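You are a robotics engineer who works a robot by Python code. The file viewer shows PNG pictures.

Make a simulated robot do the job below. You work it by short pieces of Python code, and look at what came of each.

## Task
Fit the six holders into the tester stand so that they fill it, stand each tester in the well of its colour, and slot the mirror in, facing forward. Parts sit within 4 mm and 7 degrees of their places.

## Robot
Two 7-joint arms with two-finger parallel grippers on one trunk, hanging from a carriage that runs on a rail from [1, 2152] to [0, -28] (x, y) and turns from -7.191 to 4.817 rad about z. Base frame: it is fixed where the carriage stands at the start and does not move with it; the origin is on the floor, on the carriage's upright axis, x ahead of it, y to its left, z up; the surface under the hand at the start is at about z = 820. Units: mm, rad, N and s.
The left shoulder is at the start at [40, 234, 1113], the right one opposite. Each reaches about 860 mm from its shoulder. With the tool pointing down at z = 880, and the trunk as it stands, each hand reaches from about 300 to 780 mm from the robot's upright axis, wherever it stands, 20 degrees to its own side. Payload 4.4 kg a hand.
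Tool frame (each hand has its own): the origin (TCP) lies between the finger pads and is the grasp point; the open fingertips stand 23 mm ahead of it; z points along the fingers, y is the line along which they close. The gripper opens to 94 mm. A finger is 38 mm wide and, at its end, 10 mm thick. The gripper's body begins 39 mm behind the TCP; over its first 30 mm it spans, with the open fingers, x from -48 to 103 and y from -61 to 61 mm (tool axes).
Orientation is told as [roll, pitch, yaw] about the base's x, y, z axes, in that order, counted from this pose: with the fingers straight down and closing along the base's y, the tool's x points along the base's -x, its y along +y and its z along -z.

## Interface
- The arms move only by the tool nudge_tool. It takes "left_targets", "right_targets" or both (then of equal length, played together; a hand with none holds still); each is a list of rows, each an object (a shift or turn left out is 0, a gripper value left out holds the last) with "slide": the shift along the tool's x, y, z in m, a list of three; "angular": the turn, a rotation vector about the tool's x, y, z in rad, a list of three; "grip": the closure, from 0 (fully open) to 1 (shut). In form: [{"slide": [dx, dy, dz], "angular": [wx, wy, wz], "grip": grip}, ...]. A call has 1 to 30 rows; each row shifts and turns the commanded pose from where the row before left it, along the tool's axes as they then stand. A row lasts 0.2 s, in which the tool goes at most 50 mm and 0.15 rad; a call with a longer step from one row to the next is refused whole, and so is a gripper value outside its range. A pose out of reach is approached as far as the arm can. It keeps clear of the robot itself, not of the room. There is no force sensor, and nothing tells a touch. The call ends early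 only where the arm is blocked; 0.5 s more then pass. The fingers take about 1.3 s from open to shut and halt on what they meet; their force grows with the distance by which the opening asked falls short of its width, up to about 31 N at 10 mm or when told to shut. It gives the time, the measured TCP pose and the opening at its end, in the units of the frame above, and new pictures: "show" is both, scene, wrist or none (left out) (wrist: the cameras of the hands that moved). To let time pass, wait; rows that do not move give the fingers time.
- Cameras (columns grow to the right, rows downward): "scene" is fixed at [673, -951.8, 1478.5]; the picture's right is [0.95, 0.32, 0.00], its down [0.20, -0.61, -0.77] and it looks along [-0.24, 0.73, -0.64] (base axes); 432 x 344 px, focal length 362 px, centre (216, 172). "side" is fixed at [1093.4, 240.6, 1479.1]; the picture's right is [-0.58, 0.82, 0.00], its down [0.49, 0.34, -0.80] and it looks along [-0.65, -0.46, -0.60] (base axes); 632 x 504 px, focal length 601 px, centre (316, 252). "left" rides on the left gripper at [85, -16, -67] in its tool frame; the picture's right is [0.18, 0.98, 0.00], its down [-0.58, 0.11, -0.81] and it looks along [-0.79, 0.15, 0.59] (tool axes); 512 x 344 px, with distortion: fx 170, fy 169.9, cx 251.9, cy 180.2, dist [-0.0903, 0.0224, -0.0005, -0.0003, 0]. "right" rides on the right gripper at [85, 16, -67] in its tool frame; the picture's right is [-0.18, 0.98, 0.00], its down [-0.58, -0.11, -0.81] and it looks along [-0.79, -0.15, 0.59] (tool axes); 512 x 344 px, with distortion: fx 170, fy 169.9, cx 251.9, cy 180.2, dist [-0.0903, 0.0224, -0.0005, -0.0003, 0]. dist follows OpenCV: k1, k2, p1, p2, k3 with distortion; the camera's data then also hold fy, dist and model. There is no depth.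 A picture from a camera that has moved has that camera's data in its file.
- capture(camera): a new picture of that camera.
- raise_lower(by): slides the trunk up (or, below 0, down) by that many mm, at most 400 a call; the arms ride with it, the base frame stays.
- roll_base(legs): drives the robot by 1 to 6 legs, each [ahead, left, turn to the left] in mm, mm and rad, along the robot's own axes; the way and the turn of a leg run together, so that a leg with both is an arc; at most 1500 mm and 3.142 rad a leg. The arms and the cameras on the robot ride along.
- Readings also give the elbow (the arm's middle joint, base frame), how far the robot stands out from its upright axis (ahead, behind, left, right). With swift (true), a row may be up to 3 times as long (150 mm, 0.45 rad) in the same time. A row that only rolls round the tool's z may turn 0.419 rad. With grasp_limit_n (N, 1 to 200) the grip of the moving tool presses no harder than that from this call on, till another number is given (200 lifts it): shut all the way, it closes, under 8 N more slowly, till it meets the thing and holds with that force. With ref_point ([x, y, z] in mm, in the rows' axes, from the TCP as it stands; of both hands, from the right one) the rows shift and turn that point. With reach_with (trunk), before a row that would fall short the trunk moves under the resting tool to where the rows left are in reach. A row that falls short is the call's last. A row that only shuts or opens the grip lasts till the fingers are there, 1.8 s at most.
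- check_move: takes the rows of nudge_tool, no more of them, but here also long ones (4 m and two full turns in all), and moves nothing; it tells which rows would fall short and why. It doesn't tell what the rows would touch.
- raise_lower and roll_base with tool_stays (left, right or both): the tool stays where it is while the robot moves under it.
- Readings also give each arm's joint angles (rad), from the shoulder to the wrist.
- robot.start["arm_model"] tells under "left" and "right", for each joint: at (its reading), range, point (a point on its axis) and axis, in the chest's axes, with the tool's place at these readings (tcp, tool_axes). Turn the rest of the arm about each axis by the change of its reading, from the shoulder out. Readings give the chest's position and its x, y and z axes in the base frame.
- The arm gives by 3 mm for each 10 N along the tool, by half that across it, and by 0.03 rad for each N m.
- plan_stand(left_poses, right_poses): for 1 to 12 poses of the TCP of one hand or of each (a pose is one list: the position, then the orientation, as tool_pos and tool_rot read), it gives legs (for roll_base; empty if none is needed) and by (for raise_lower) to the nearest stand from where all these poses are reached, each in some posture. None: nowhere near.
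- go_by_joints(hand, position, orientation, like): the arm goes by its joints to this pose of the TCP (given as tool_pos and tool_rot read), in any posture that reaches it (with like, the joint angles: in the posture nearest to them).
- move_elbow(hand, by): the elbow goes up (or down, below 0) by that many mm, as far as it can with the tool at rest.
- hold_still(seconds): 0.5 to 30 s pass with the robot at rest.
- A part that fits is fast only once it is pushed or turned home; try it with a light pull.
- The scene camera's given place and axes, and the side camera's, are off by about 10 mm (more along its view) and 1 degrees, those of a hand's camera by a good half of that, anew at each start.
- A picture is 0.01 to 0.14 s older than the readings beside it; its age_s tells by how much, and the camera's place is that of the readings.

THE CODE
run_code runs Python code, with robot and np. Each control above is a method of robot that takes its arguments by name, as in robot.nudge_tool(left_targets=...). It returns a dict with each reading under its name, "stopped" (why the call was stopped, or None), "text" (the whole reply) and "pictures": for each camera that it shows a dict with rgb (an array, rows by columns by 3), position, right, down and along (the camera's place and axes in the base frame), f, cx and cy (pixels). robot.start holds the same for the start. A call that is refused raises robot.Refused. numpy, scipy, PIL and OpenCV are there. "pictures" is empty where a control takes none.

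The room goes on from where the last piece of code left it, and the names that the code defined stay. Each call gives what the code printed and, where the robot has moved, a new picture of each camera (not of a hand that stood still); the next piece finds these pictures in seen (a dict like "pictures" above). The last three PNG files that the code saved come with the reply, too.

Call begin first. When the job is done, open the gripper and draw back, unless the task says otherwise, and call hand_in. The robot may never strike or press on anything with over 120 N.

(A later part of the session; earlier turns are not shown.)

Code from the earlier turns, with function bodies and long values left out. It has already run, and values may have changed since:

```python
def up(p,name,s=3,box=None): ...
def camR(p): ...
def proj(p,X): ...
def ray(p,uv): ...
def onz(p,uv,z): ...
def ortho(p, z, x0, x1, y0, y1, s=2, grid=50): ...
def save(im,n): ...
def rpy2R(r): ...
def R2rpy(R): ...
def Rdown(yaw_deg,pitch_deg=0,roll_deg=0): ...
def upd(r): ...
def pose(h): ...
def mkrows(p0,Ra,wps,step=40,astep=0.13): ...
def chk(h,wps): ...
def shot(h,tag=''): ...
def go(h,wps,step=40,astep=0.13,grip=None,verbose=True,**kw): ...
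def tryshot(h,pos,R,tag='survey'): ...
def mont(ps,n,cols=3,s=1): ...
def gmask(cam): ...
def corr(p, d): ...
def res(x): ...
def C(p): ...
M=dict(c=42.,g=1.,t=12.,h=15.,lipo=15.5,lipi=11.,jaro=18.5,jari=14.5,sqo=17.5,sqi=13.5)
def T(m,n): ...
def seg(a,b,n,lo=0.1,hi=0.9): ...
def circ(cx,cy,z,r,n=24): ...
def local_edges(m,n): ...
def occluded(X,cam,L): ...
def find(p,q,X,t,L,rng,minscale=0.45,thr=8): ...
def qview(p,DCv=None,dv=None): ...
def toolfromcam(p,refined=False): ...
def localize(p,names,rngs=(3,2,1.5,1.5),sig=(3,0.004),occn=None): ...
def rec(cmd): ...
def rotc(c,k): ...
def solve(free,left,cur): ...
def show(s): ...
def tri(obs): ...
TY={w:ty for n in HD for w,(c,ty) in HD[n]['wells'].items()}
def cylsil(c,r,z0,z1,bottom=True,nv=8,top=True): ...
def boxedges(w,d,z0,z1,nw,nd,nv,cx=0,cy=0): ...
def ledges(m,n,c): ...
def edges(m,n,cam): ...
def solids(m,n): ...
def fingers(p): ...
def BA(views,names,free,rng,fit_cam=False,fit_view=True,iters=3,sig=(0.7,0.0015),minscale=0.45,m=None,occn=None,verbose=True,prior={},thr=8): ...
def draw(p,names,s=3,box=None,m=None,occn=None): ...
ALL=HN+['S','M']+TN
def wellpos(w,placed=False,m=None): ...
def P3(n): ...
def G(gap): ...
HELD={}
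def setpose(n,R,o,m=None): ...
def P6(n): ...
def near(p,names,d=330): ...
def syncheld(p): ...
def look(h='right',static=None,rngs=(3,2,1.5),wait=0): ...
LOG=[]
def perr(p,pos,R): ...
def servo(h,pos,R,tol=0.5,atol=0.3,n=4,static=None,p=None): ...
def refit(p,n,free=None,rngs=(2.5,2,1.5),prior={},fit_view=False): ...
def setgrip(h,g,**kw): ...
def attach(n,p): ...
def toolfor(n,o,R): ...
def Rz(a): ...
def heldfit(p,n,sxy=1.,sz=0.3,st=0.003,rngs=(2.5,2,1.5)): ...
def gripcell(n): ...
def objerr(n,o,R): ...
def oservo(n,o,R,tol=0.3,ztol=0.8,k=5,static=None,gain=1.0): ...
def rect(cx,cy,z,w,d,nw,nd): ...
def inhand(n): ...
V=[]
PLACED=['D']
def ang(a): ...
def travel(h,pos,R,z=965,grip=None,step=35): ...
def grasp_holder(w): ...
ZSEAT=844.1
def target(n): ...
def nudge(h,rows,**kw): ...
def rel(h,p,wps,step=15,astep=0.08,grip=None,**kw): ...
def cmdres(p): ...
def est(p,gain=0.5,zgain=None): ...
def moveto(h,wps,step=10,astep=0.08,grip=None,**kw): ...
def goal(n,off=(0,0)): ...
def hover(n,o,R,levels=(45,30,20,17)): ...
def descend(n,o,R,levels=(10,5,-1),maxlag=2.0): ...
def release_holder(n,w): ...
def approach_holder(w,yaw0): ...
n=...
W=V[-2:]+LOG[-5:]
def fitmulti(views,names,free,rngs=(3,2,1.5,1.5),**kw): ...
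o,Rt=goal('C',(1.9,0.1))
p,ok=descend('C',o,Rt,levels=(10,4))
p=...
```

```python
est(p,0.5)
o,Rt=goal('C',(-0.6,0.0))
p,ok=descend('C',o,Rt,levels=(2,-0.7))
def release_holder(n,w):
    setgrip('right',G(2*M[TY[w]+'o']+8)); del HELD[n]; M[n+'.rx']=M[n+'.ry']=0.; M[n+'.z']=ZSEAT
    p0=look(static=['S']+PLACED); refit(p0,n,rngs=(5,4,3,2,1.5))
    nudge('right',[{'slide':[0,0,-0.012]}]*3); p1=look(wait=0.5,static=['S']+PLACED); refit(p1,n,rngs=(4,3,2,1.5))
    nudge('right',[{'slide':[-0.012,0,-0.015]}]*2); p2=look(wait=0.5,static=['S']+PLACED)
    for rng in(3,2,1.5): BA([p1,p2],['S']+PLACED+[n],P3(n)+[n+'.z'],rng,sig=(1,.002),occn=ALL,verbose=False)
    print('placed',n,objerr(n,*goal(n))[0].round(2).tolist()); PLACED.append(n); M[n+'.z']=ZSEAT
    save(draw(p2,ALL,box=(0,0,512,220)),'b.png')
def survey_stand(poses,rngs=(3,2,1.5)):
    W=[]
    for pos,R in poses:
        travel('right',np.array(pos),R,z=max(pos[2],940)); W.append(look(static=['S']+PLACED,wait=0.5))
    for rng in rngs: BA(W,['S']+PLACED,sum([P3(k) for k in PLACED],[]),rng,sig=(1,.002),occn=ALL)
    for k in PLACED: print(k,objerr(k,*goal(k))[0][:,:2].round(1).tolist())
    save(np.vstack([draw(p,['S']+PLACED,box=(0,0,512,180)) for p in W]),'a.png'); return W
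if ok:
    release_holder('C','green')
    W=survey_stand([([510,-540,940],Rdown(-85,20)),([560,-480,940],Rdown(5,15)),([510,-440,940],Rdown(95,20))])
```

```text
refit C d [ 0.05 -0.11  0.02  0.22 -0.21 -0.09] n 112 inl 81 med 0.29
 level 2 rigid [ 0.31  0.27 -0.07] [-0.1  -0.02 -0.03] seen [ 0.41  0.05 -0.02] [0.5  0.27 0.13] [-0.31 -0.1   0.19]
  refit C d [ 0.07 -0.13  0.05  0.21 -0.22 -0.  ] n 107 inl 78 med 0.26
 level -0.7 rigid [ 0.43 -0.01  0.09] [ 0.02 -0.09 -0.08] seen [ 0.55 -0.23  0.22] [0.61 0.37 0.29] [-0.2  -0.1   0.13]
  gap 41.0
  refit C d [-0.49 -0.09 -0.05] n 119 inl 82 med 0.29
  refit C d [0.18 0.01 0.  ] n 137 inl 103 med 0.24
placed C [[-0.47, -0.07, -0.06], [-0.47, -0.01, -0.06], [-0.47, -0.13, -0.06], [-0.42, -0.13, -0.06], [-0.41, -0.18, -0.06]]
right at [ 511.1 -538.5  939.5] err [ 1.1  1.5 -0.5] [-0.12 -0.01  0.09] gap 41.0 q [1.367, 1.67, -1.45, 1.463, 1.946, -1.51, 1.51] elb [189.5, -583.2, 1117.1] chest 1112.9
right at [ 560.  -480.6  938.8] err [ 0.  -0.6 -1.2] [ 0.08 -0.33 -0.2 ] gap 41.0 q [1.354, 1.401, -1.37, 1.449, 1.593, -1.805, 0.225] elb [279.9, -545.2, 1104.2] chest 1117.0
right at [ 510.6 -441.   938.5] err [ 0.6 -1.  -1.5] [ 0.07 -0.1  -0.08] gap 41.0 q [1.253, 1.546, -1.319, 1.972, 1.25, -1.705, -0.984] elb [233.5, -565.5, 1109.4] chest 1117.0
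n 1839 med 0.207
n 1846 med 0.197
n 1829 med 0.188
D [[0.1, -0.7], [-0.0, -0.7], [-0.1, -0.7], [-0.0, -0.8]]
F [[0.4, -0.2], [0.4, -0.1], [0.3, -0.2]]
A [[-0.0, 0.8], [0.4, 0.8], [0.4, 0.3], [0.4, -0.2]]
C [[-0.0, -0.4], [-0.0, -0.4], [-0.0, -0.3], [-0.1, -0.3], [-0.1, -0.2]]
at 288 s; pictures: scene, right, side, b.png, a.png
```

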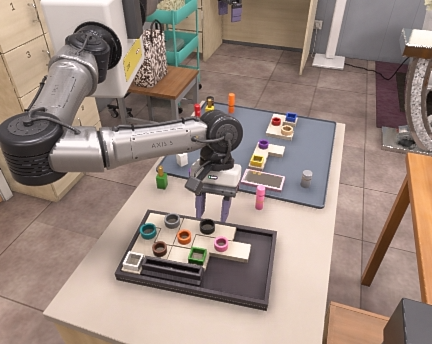

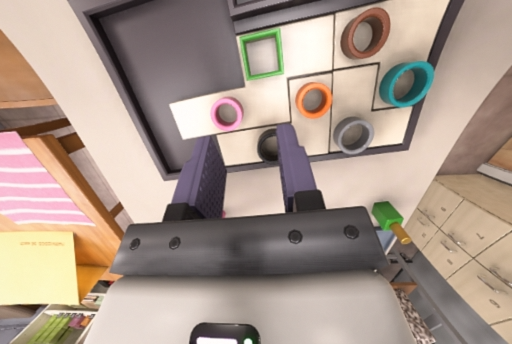

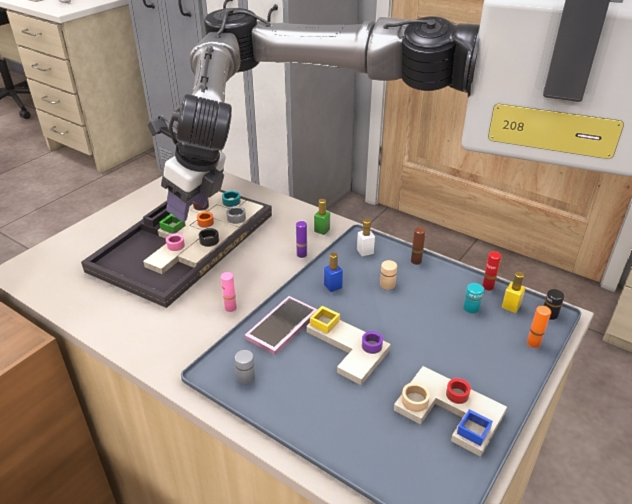

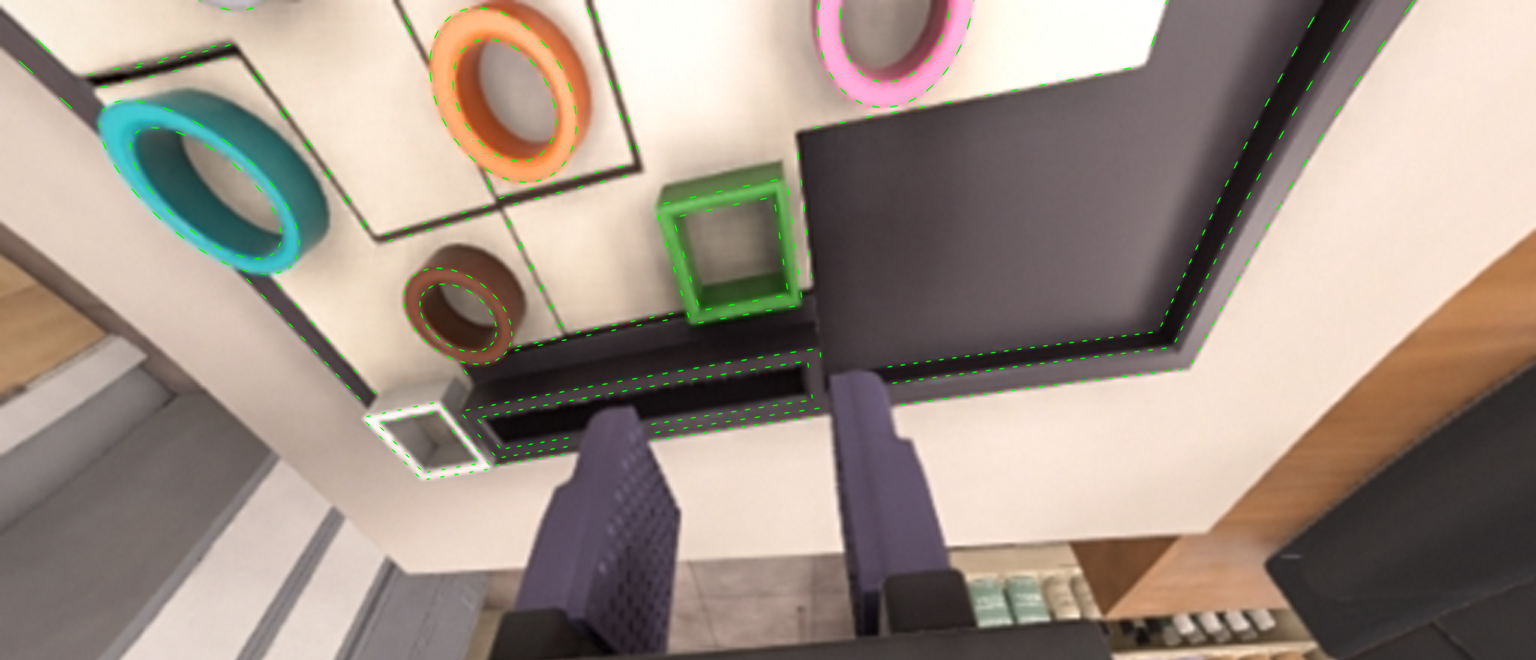

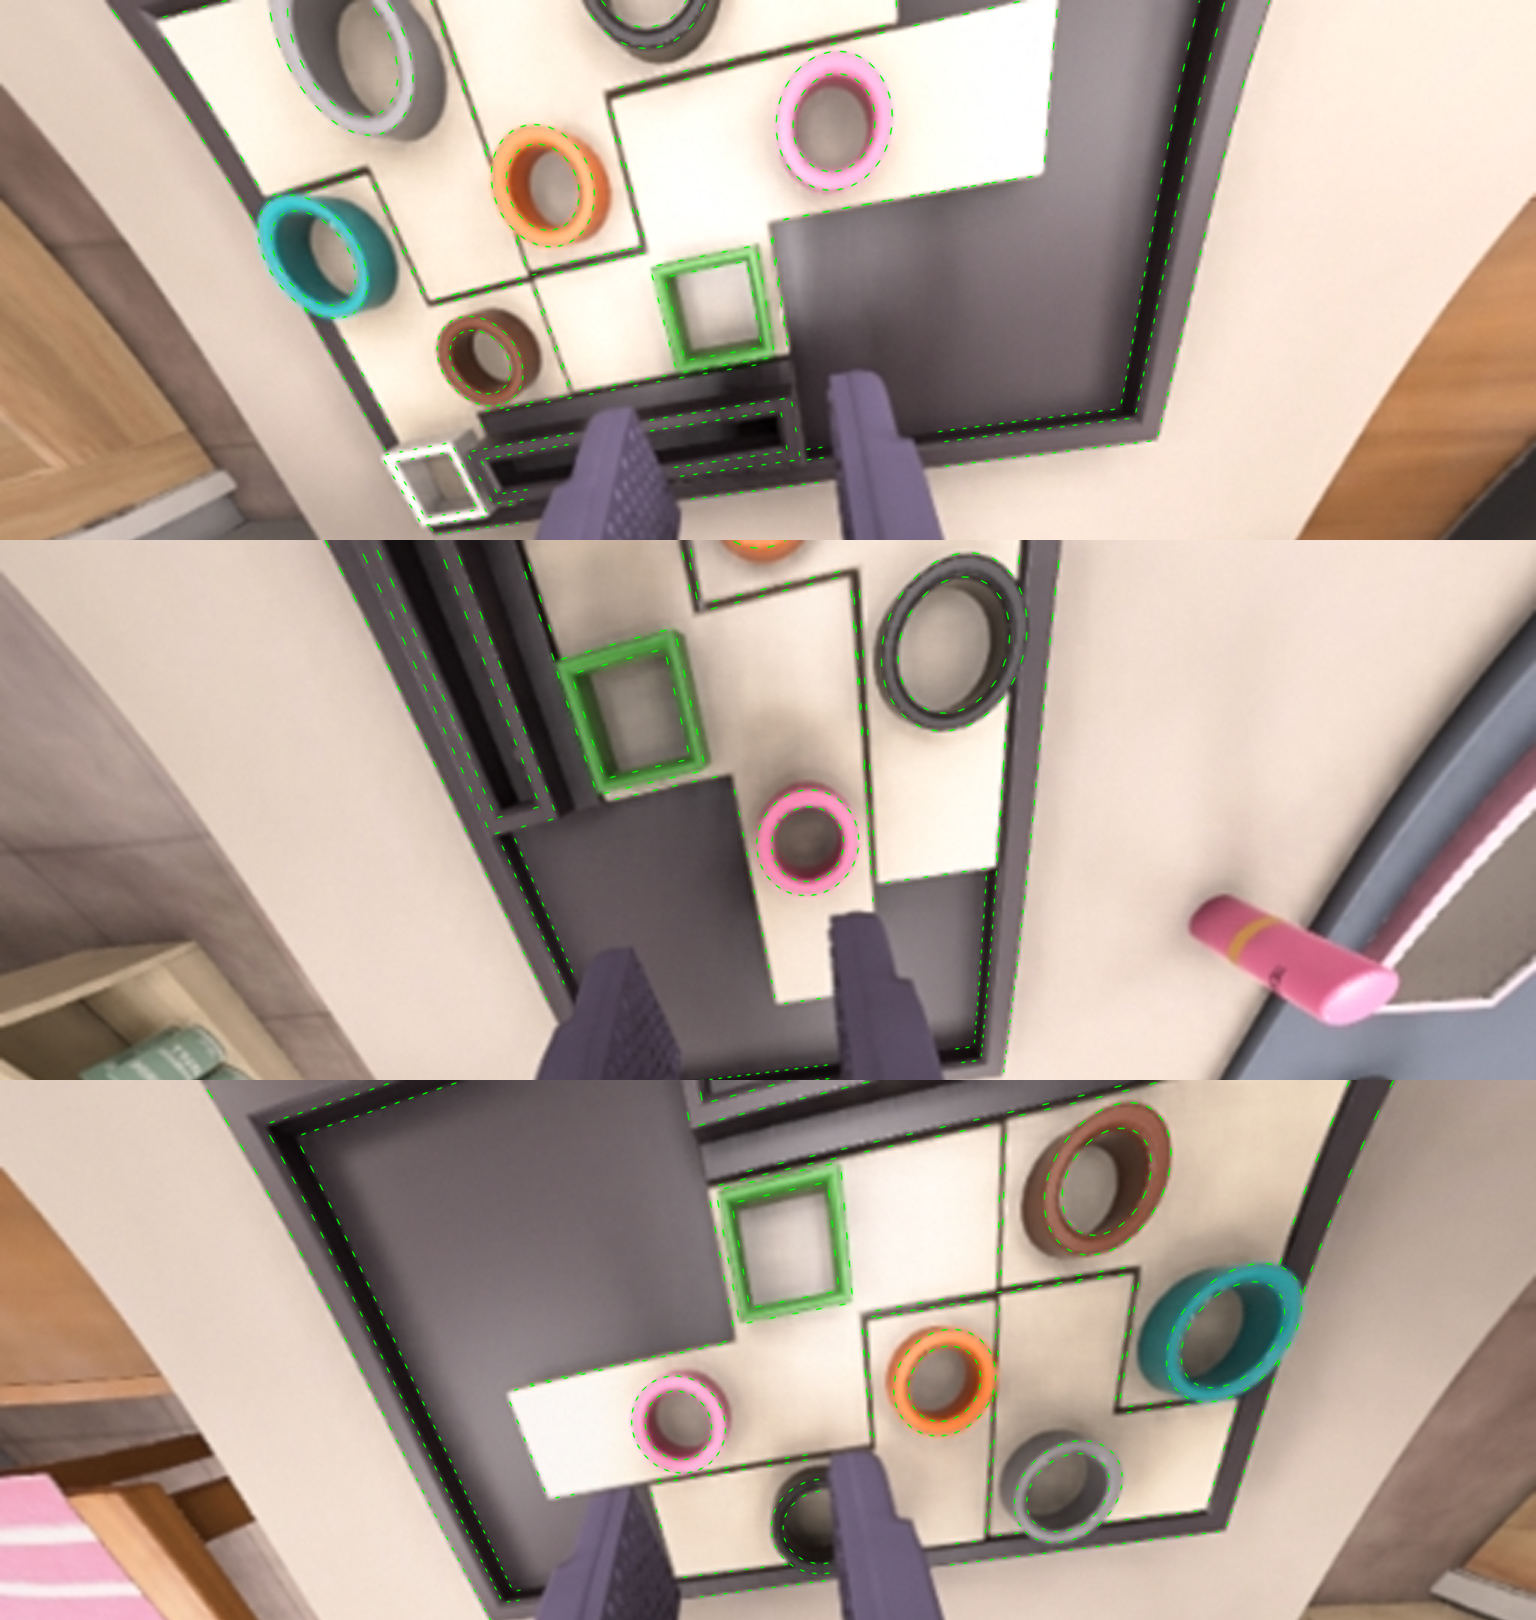

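```python
p=approach_holder('blue',90); p=grasp_holder('blue')
n='B'; o,Rt=goal(n,(0.3,0.0)); p=hover(n,o,Rt,levels=(45,30,20,17,15.5)); save(draw(p,ALL,box=(0,0,512,220)),'b.png')
```

```text
right at [591.1 130.2 921.6] err [-0.   1.2  0.1] [ 0.11 -0.17  0.2 ] gap 46.2 q [1.389, 0.22, -1.353, 1.269, 1.346, -1.681, -0.297] elb [468.1, -169.5, 1049.3] chest 1113.1
  refit B d [-1.13  0.28  0.16] n 137 inl 104 med 0.27
no edges
no edges
no edges
  refit B d [ 0.59 -0.74 -0.11] n 134 inl 95 med 0.3
no edges
no edges
no edges
  refit B d [-0.51  0.86 -0.04] n 133 inl 100 med 0.27
no edges
no edges
no edges
  refit B d [-0.65 -0.32  0.07] n 132 inl 91 med 0.34
at grasp (array([-0.55119547,  0.28592148,  0.12193564]), array([ 0.20888329, -0.026047  ,  0.25945103]))
  gap 32.3
no edges
no edges
no edges
  refit B d [-0.8  -0.26  0.29] n 123 inl 84 med 0.3
(array([42.46, 42.46, 25.5 ]), array([ -0.21,   0.03, -89.96]))
no edges
no edges
no edges
  refit B d [-0.06  0.14 -0.27 -0.08  0.19  0.12] n 121 inl 84 med 0.28
(array([42.32, 42.52, 25.77]), array([ -0.02,   0.15, -90.04]))
right at [ 580.7 -499.4  914.6] err [ 0.   0.8 -0.4] [-0.17  0.23  0.25] gap 32.3 q [1.101, 1.454, -1.155, 1.471, 1.52, -1.522, 1.738] elb [263.0, -554.6, 1095.6] chest 1116.5
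  refit B d [ 0.14 -0.03 -0.06 -0.07 -0.02 -0.04] n 120 inl 91 med 0.27
(array([42.28, 42.66, 25.83]), array([  0.  ,   0.19, -90.11]))
 hover 45 [-0.3  -0.17  0.33] [0.39 0.22 0.56] [-0.25  0.1   0.12] 468 0.32
 hover 30 [ 0.24 -0.05  0.08] [0.28 0.08 0.41] [ 0.39 -0.16  0.06] 450 0.33
 hover 20 [ 0.1  -0.12  0.59] [0.15 0.15 0.76] [-0.1  -0.26  0.07] 469 0.36
 hover 17 [ 0.82 -0.09 -0.4 ] [1.01 0.17 0.45] [-0.02 -0.08 -0.27] 455 0.31
 hover 15.5 [ 0.65 -0.04 -0.36] [0.84 0.12 0.4 ] [-0.02 -0.05 -0.27] 464 0.31
at 315 s; pictures: scene, right, side, a.png, b.png
```

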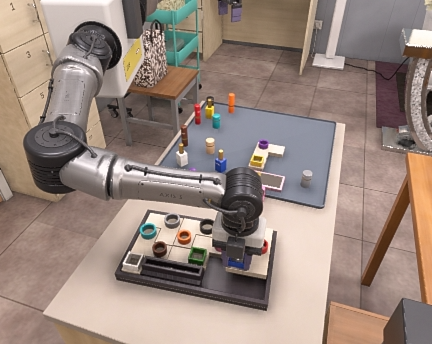

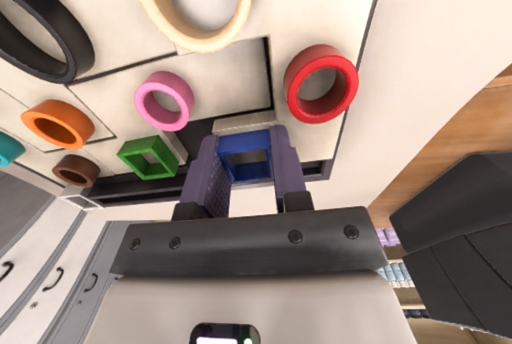

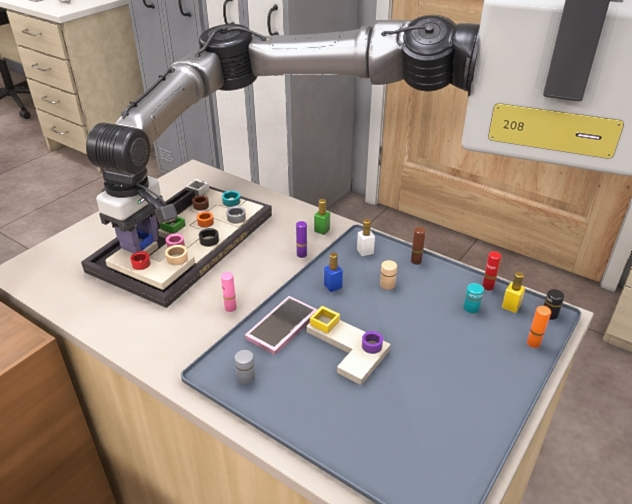

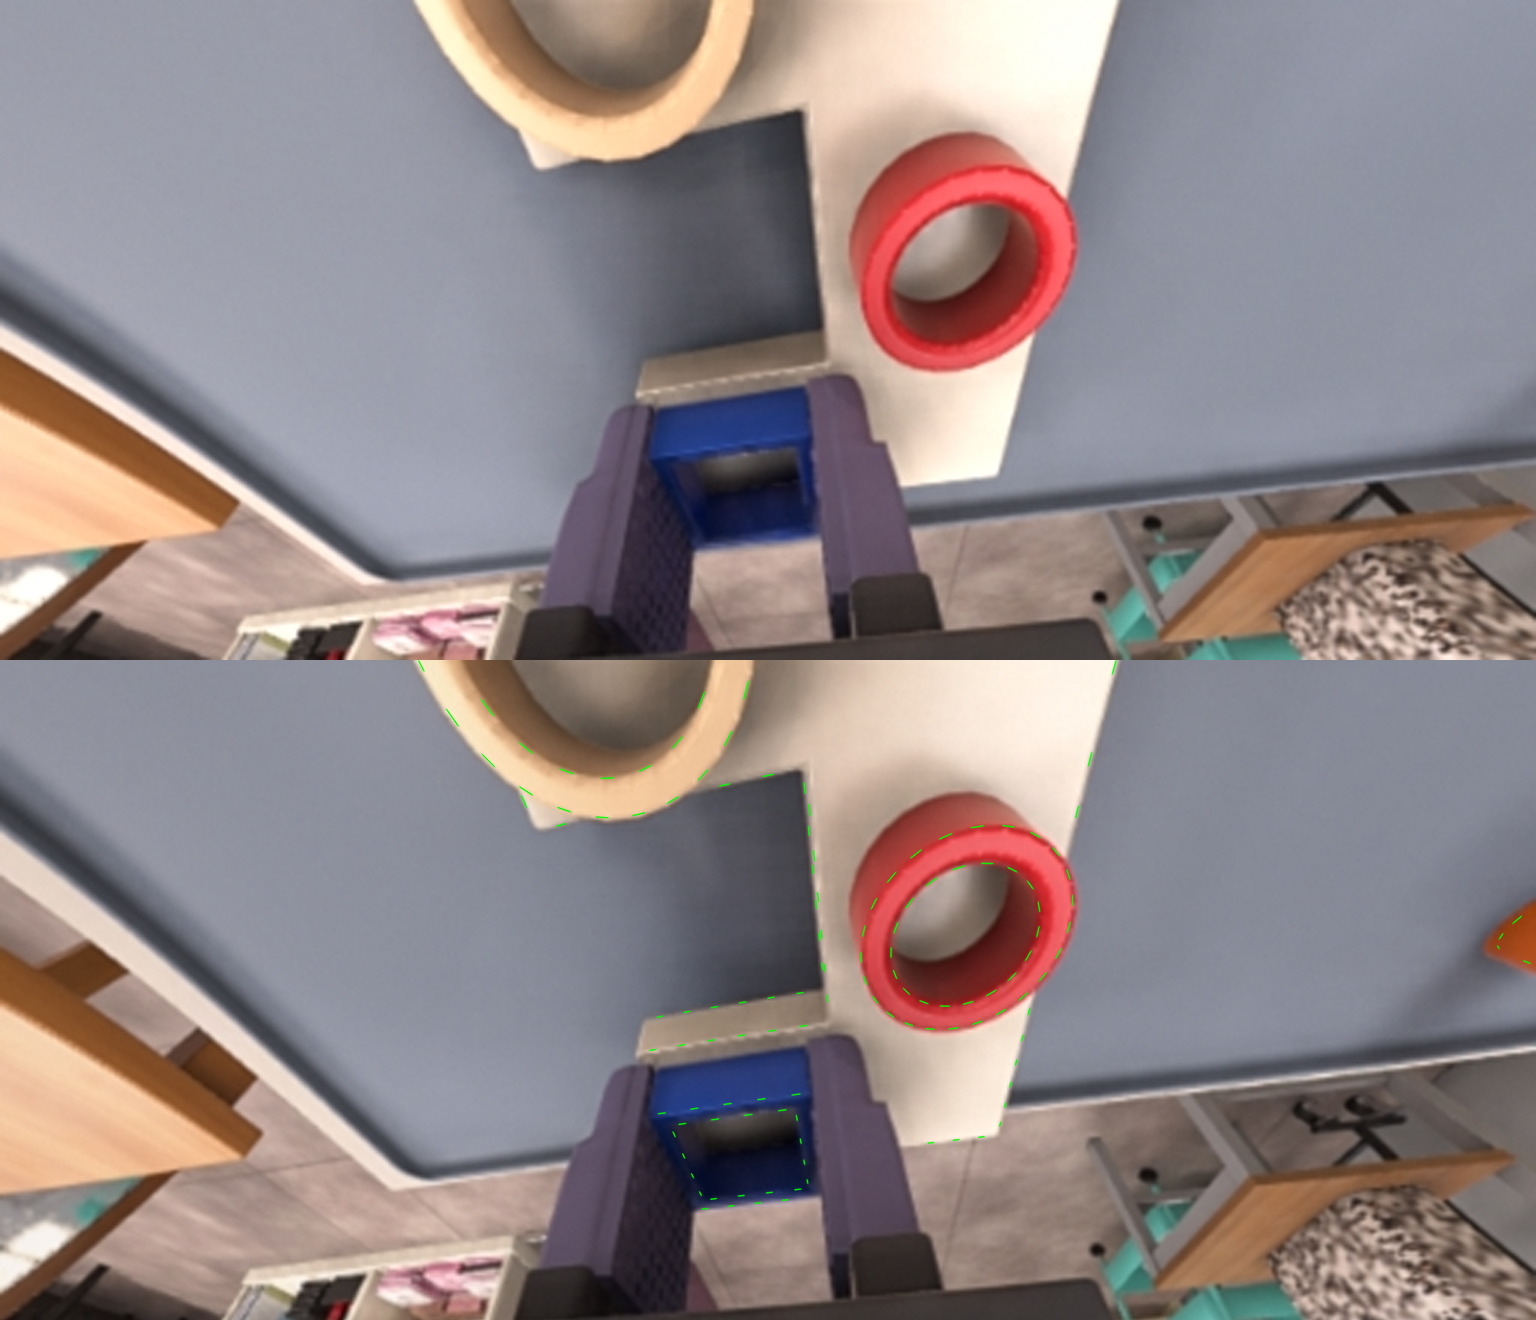

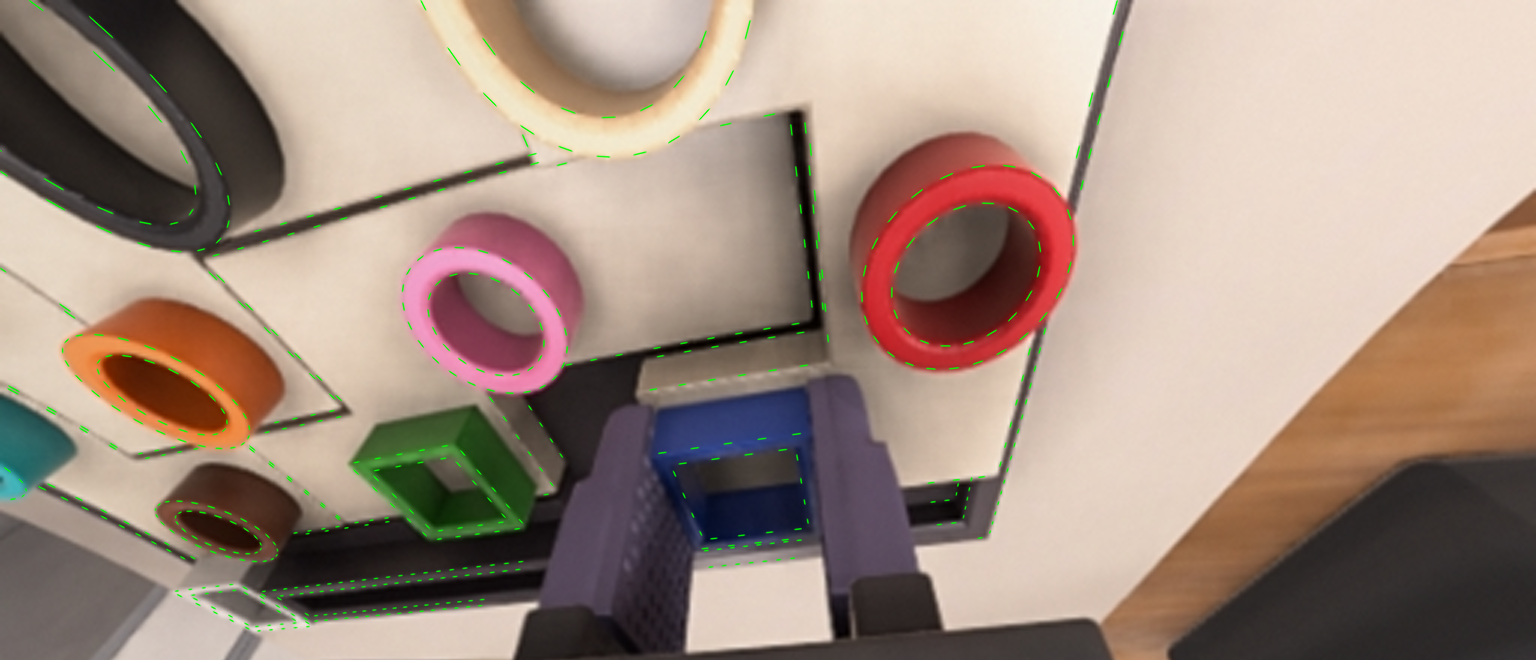

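```python
moveto('right',[toolfor(n,o+[0,0,14.5],Rt)],step=4); p=look(wait=0.5); est(p,0.5); e,a=objerr(n,o+[0,0,14.5],Rt); print(e.mean(0).round(2),a.round(2))
p,ok=descend(n,o,Rt,levels=(9,4))
if ok:
    est(p,0.5); o,Rt=goal(n,(0.5,0.4)); p,ok=descend(n,o,Rt,levels=(2,-0.7))
    if ok: release_holder(n,'blue')
```

```text
[0.71 0.02 0.69] [-0.01 -0.06 -0.25]
  refit B d [ 0.01  0.02  0.13 -0.01 -0.04 -0.23] n 114 inl 78 med 0.24
 level 9 rigid [-0.84  0.11  0.2 ] [-0.11 -0.06  0.22] seen [-0.83  0.13  0.26] [0.98 0.19 0.47] [-0.15 -0.29  0.21]
  refit B d [ 0.01 -0.09  0.02 -0.01 -0.13 -0.22] n 113 inl 77 med 0.26
 level 4 rigid [-0.39  0.28 -0.36] [-0.17 -0.08  0.24] seen [-0.38  0.19 -0.4 ] [0.55 0.25 0.76] [-0.3  -0.3   0.23]
  refit B d [ 0.05 -0.05  0.09  0.01 -0.12 -0.23] n 113 inl 81 med 0.25
 level 2 rigid [-0.7  -0.19  0.07] [-0.07 -0.02  0.23] seen [-0.66 -0.25  0.1 ] [0.84 0.36 0.33] [-0.19 -0.25  0.24]
  refit B d [ 0.04 -0.05  0.19  0.01 -0.3   0.01] n 114 inl 80 med 0.32
 level -0.7 rigid [-0.53 -0.14 -0.62] [-0.07 -0.14  0.25] seen [-0.5  -0.19 -0.42] [0.69 0.31 0.74] [-0.37 -0.12  0.26]
  gap 41.1
  refit B d [ 0.07 -0.2  -0.2 ] n 127 inl 80 med 0.37
  refit B d [0.02 0.24 0.22] n 128 inl 101 med 0.29
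placed B [[0.1, 0.32, 0.24], [0.35, 0.32, 0.24], [-0.15, 0.32, 0.24], [0.35, 0.08, 0.24], [-0.14, 0.08, 0.24]]
at 324 s; pictures: scene, right, side, b.png
```

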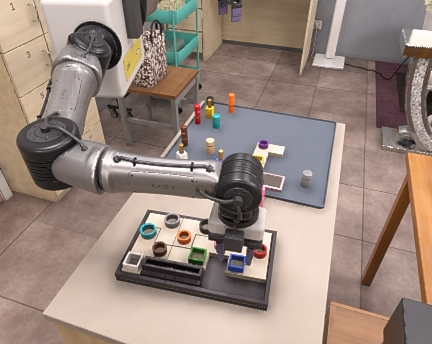

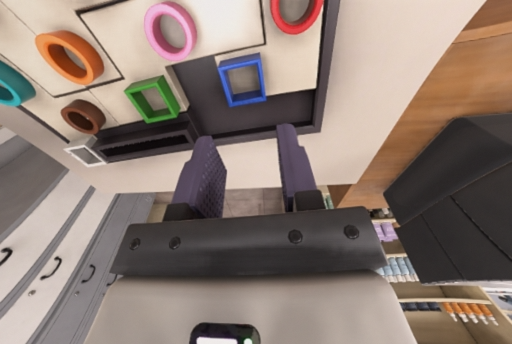

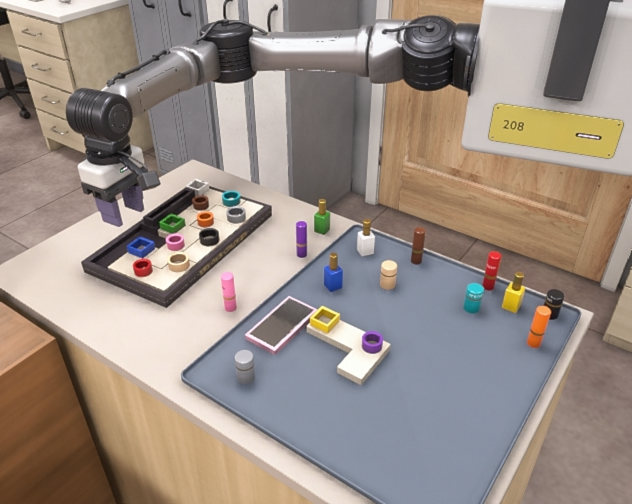

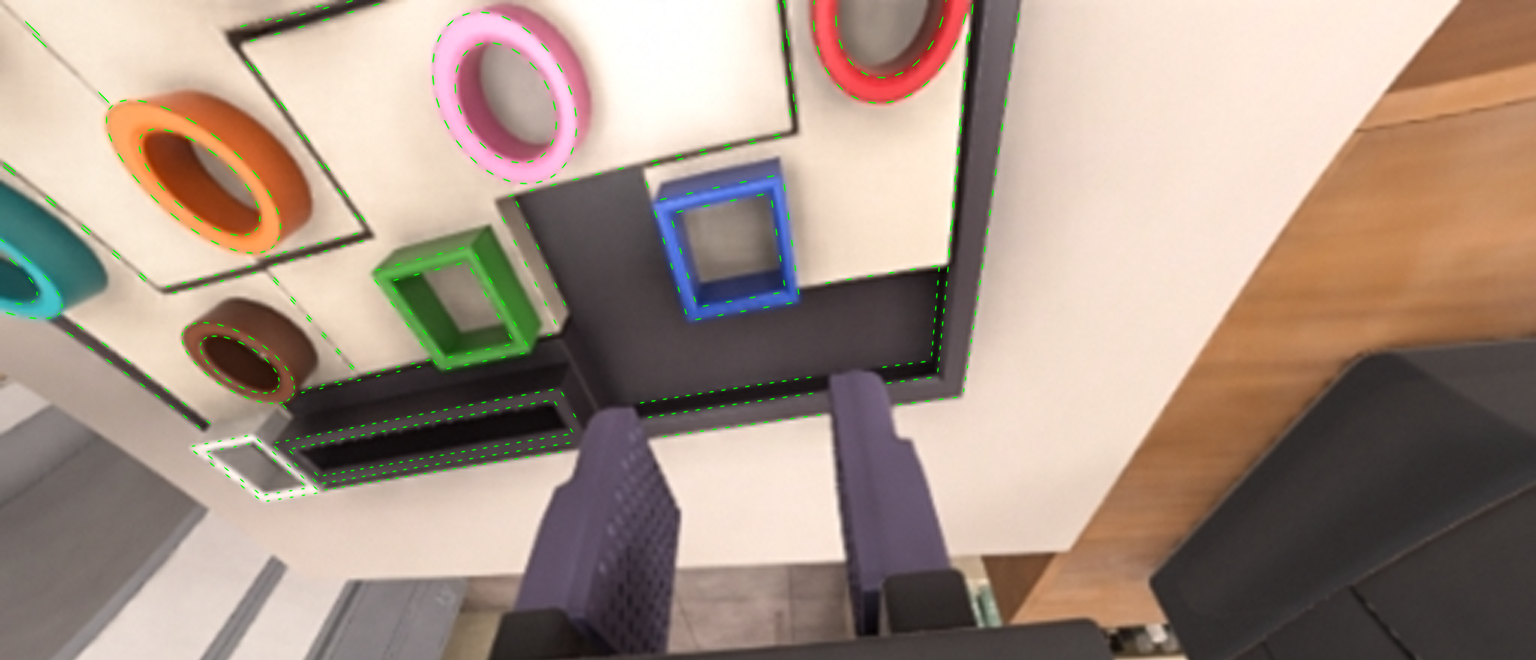

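```python
p=approach_holder('yellow',0); p=grasp_holder('yellow')
n='E'; o,Rt=goal(n,(0.1,-0.1)); p=hover(n,o,Rt,levels=(45,35,24,18,15.5)); save(draw(p,ALL,box=(0,0,512,220)),'b.png')
```

```text
right at [ 539.6 -140.2  922.8] err [ 1.8 -2.1  1.5] [-0.11  0.11 -0.35] gap 46.0 q [1.239, 0.941, -1.222, 1.943, 1.421, -1.714, 1.218] elb [400.2, -430.9, 1043.7] chest 1112.9
  refit E d [0.19 0.28 0.01] n 136 inl 110 med 0.18
  refit E d [0.06 0.1  0.07] n 136 inl 107 med 0.22
  refit E d [ 0.03 -0.03 -0.08] n 134 inl 98 med 0.31
  refit E d [ 0.1   0.25 -0.03] n 129 inl 86 med 0.38
at grasp (array([-0.00364763,  0.05273921,  0.71817201]), array([-0.60270141, -0.01506115,  0.2122313 ]))
  gap 32.1
  refit E d [ 0.04  0.44 -0.05] n 128 inl 77 med 0.4
(array([-0.32, 84.73, 25.37]), array([ 0.59,  0.01, -0.26]))
  refit E d [-0.46 -0.08  0.58 -0.18 -0.02 -0.15] n 127 inl 101 med 0.23
(array([ 0.14, 84.65, 24.8 ]), array([ 0.57, -0.14, -0.44]))
right at [ 628.  -537.7  916.1] err [ 1.1 -0.8  1.4] [-0.38  0.02  0.28] gap 32.1 q [1.23, 1.337, -1.218, 1.176, 1.484, -1.552, -1.593] elb [297.6, -532.0, 1084.8] chest 1111.6
  refit E d [ 0.14 -0.14  0.01  0.12  0.01 -0.04] n 127 inl 87 med 0.25
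(array([ 0.29, 84.52, 24.79]), array([ 0.54, -0.14, -0.32]))
 hover 45 [-0.68  0.02 -0.07] [0.69 0.05 0.18] [ 0.19  0.1  -0.05] 464 0.27
 hover 35 [-0.72  0.28  0.27] [0.72 0.28 0.38] [0.16 0.05 0.  ] 466 0.29
 hover 24 [-1.02  0.35 -0.43] [1.03 0.38 0.47] [ 0.18 -0.   -0.06] 440 0.33
 hover 18 [ 0.27 -0.29 -0.14] [0.27 0.29 0.36] [-0.22 -0.19  0.  ] 421 0.31
 hover 15.5 [ 0.24 -0.26 -0.32] [0.26 0.3  0.42] [ 0.16 -0.12 -0.04] 418 0.3
at 348 s; pictures: scene, right, side, a.png, b.png
```

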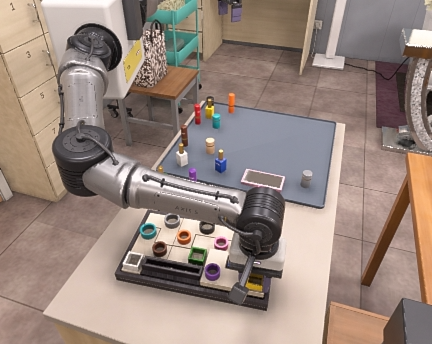

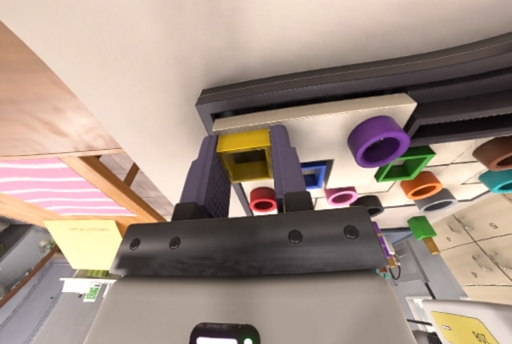

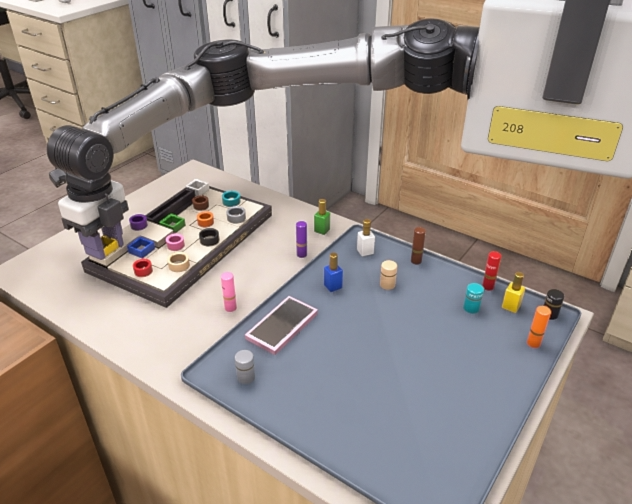

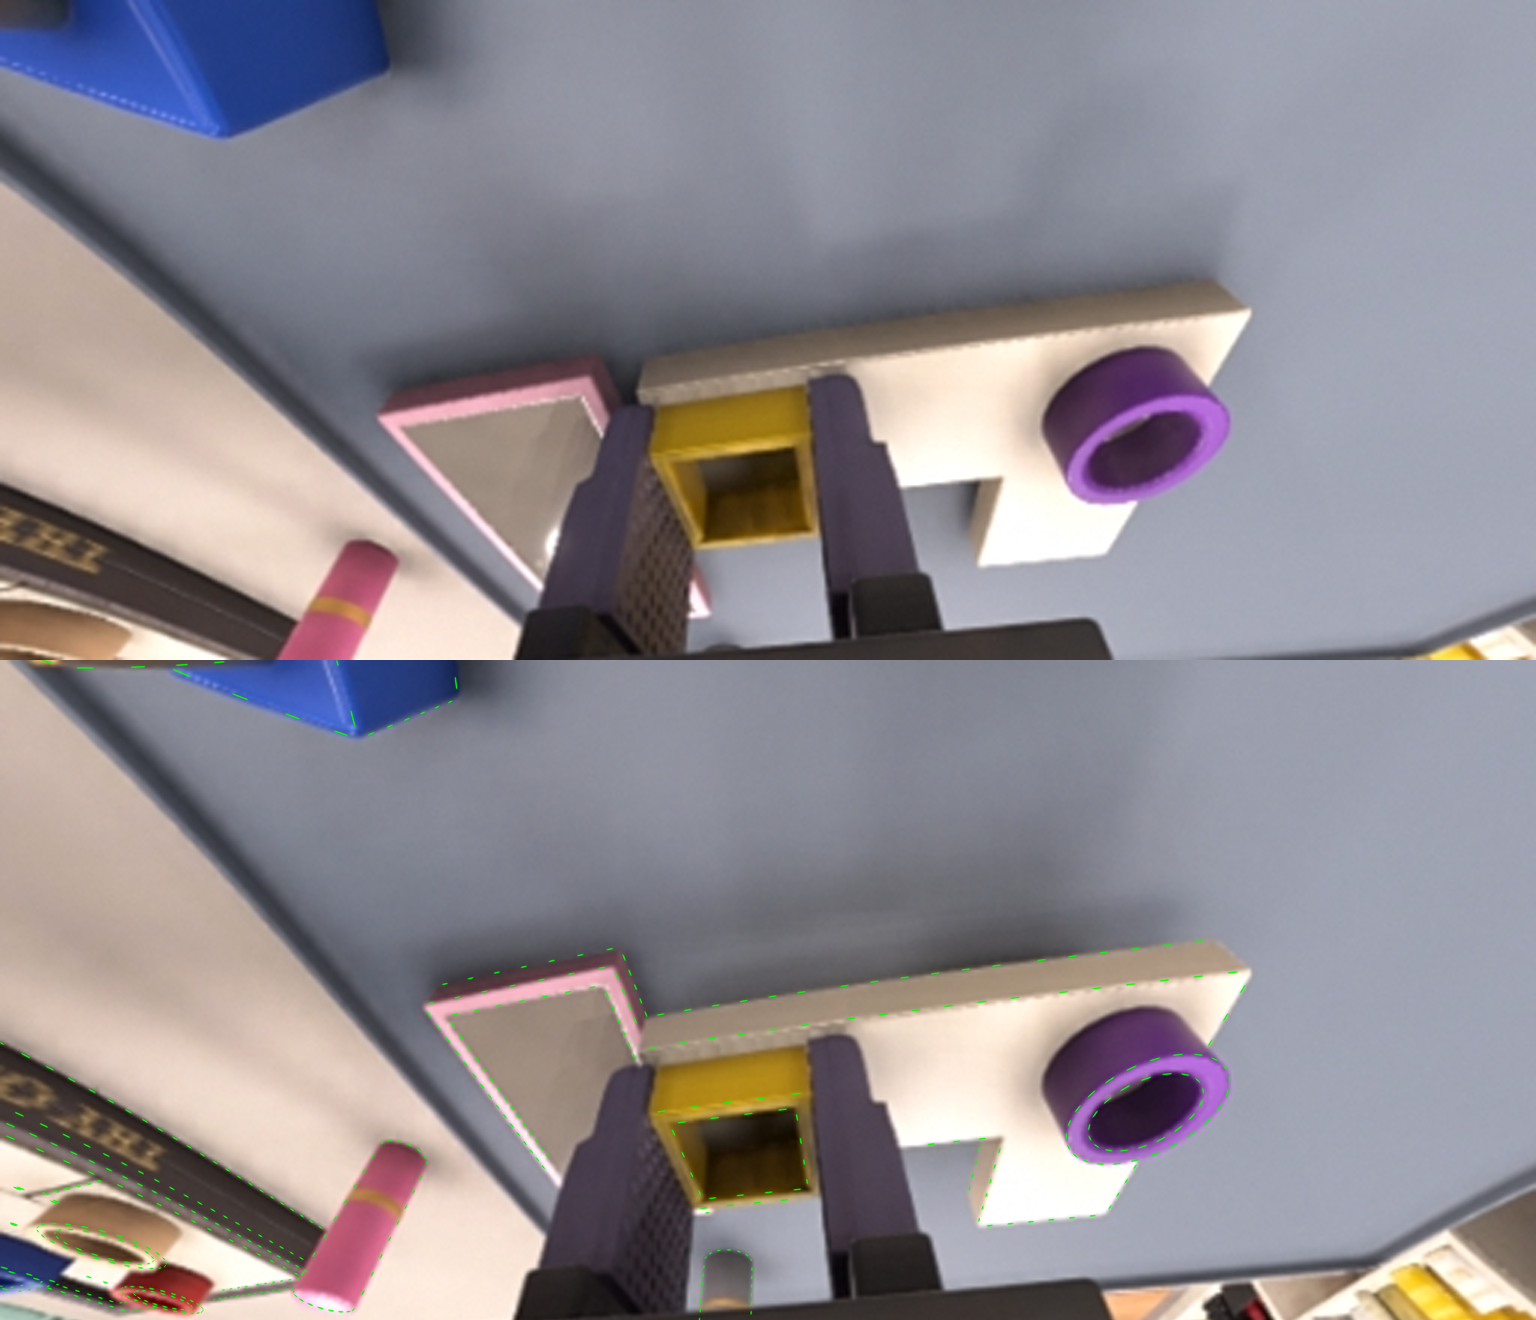

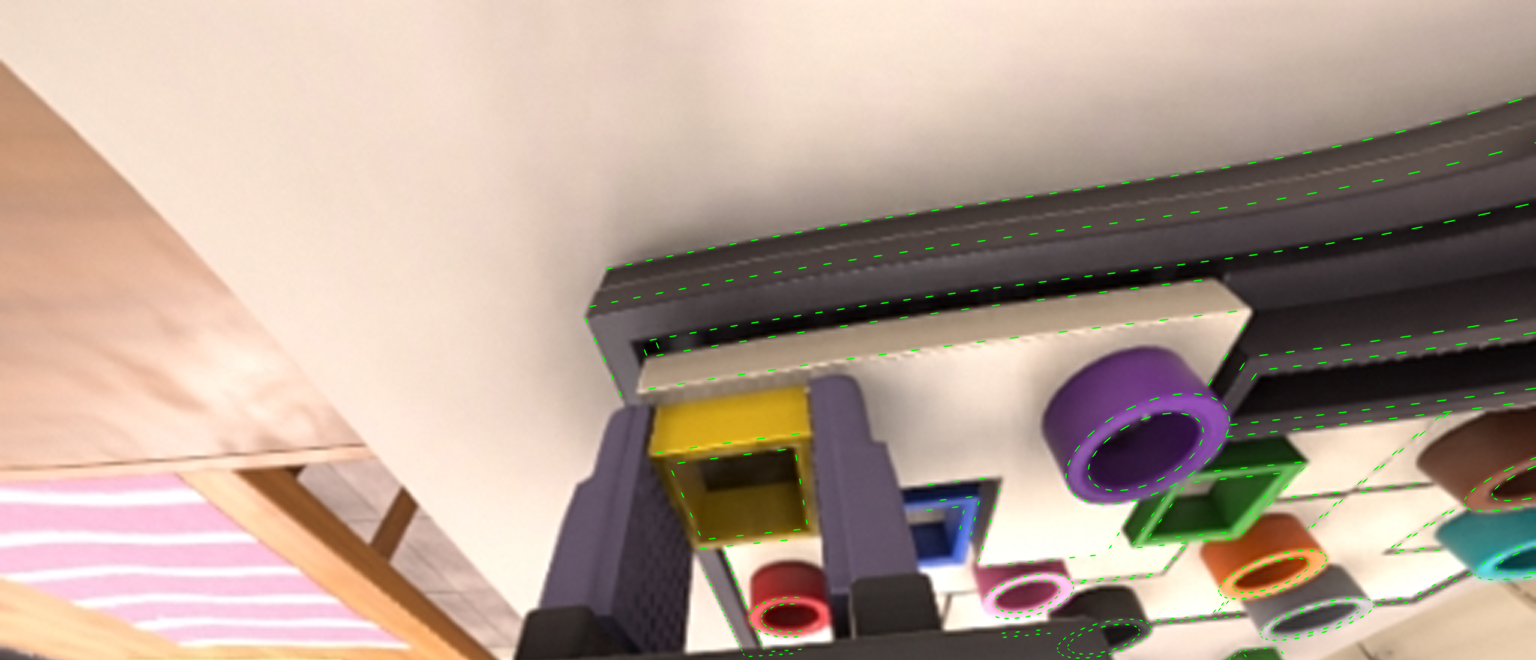

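```python
p,ok=descend(n,o,Rt,levels=(10,5,-0.7))
if ok:
    release_holder(n,'yellow')
    W=survey_stand([([570,-450,945],Rdown(95,20)),([570,-540,945],Rdown(-85,20)),([430,-540,945],Rdown(-85,20)),([480,-490,945],Rdown(5,20))])
```

```text
refit E d [-0.23  0.13 -0.13 -0.02  0.26  0.09] n 123 inl 90 med 0.28
 level 10 rigid [ 0.42 -0.09 -0.68] [ 0.16 -0.04 -0.  ] seen [ 0.21  0.05 -0.79] [0.22 0.06 0.88] [ 0.42  0.05 -0.02]
  refit E d [-0.18 -0.04  0.04 -0.17  0.09 -0.02] n 100 inl 77 med 0.28
 level 5 rigid [ 0.31 -0.03 -0.46] [ 0.24  0.02 -0.01] seen [ 0.16 -0.14 -0.38] [0.26 0.31 0.46] [ 0.33 -0.01 -0.18]
  refit E d [-0.15  0.03 -0.15  0.09 -0.37  0.21] n 101 inl 70 med 0.27
 level -0.7 rigid [ 0.59 -0.13 -0.23] [ 0.15  0.12 -0.03] seen [ 0.43 -0.03 -0.57] [0.44 0.06 0.86] [-0.22  0.33  0.05]
  gap 41.0
  refit E d [-1.23 -0.58 -0.28] n 112 inl 79 med 0.33
  refit E d [0.02 0.08 0.11] n 116 inl 89 med 0.28
placed E [[-0.72, -0.65, 0.01], [-0.68, -0.65, 0.01], [-0.72, -0.7, 0.01], [-0.72, -0.74, 0.01]]
right at [ 570.2 -450.9  943.2] err [ 0.2 -0.9 -1.8] [-0.2   0.41 -0.16] gap 41.2 q [1.203, 1.41, -1.197, 1.738, 1.206, -1.759, -1.114] elb [274.7, -545.4, 1089.0] chest 1111.7
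right at [ 568.5 -539.7  944.1] err [-1.5  0.3 -0.9] [-0.23 -0.08  0.53] gap 41.2 q [1.082, 1.492, -1.08, 1.234, 1.878, -1.597, 1.471] elb [249.7, -561.3, 1100.0] chest 1114.4
right at [ 427.9 -541.3  944.7] err [-2.1 -1.3 -0.3] [-0.14  0.2   0.17] gap 41.2 q [1.115, 1.906, -1.325, 1.716, 2.04, -1.384, 1.487] elb [111.0, -589.2, 1158.0] chest 1110.6
right at [ 479.7 -491.1  945.1] err [-0.3 -1.1  0.1] [-0.29  0.2  -0.2 ] gap 41.2 q [1.079, 1.583, -1.127, 1.686, 1.667, -1.862, 0.293] elb [222.5, -573.2, 1114.0] chest 1110.8
n 3196 med 0.247
n 3193 med 0.239
n 3164 med 0.229
D [[-0.1, -0.8], [-0.2, -0.8], [-0.3, -0.8], [-0.2, -0.9]]
F [[0.2, -0.2], [0.2, -0.2], [0.2, -0.2]]
A [[-0.6, 0.6], [-0.4, 0.6], [-0.4, 0.4], [-0.4, 0.2]]
C [[-0.1, -0.2], [-0.1, -0.1], [-0.1, -0.3], [-0.0, -0.3], [-0.0, -0.4]]
B [[0.2, 0.3], [0.4, 0.3], [-0.0, 0.3], [0.4, 0.1], [-0.0, 0.1]]
E [[-0.8, -0.6], [-0.9, -0.6], [-0.8, -0.5], [-0.8, -0.4]]
at 373 s; pictures: scene, right, side, b.png
```

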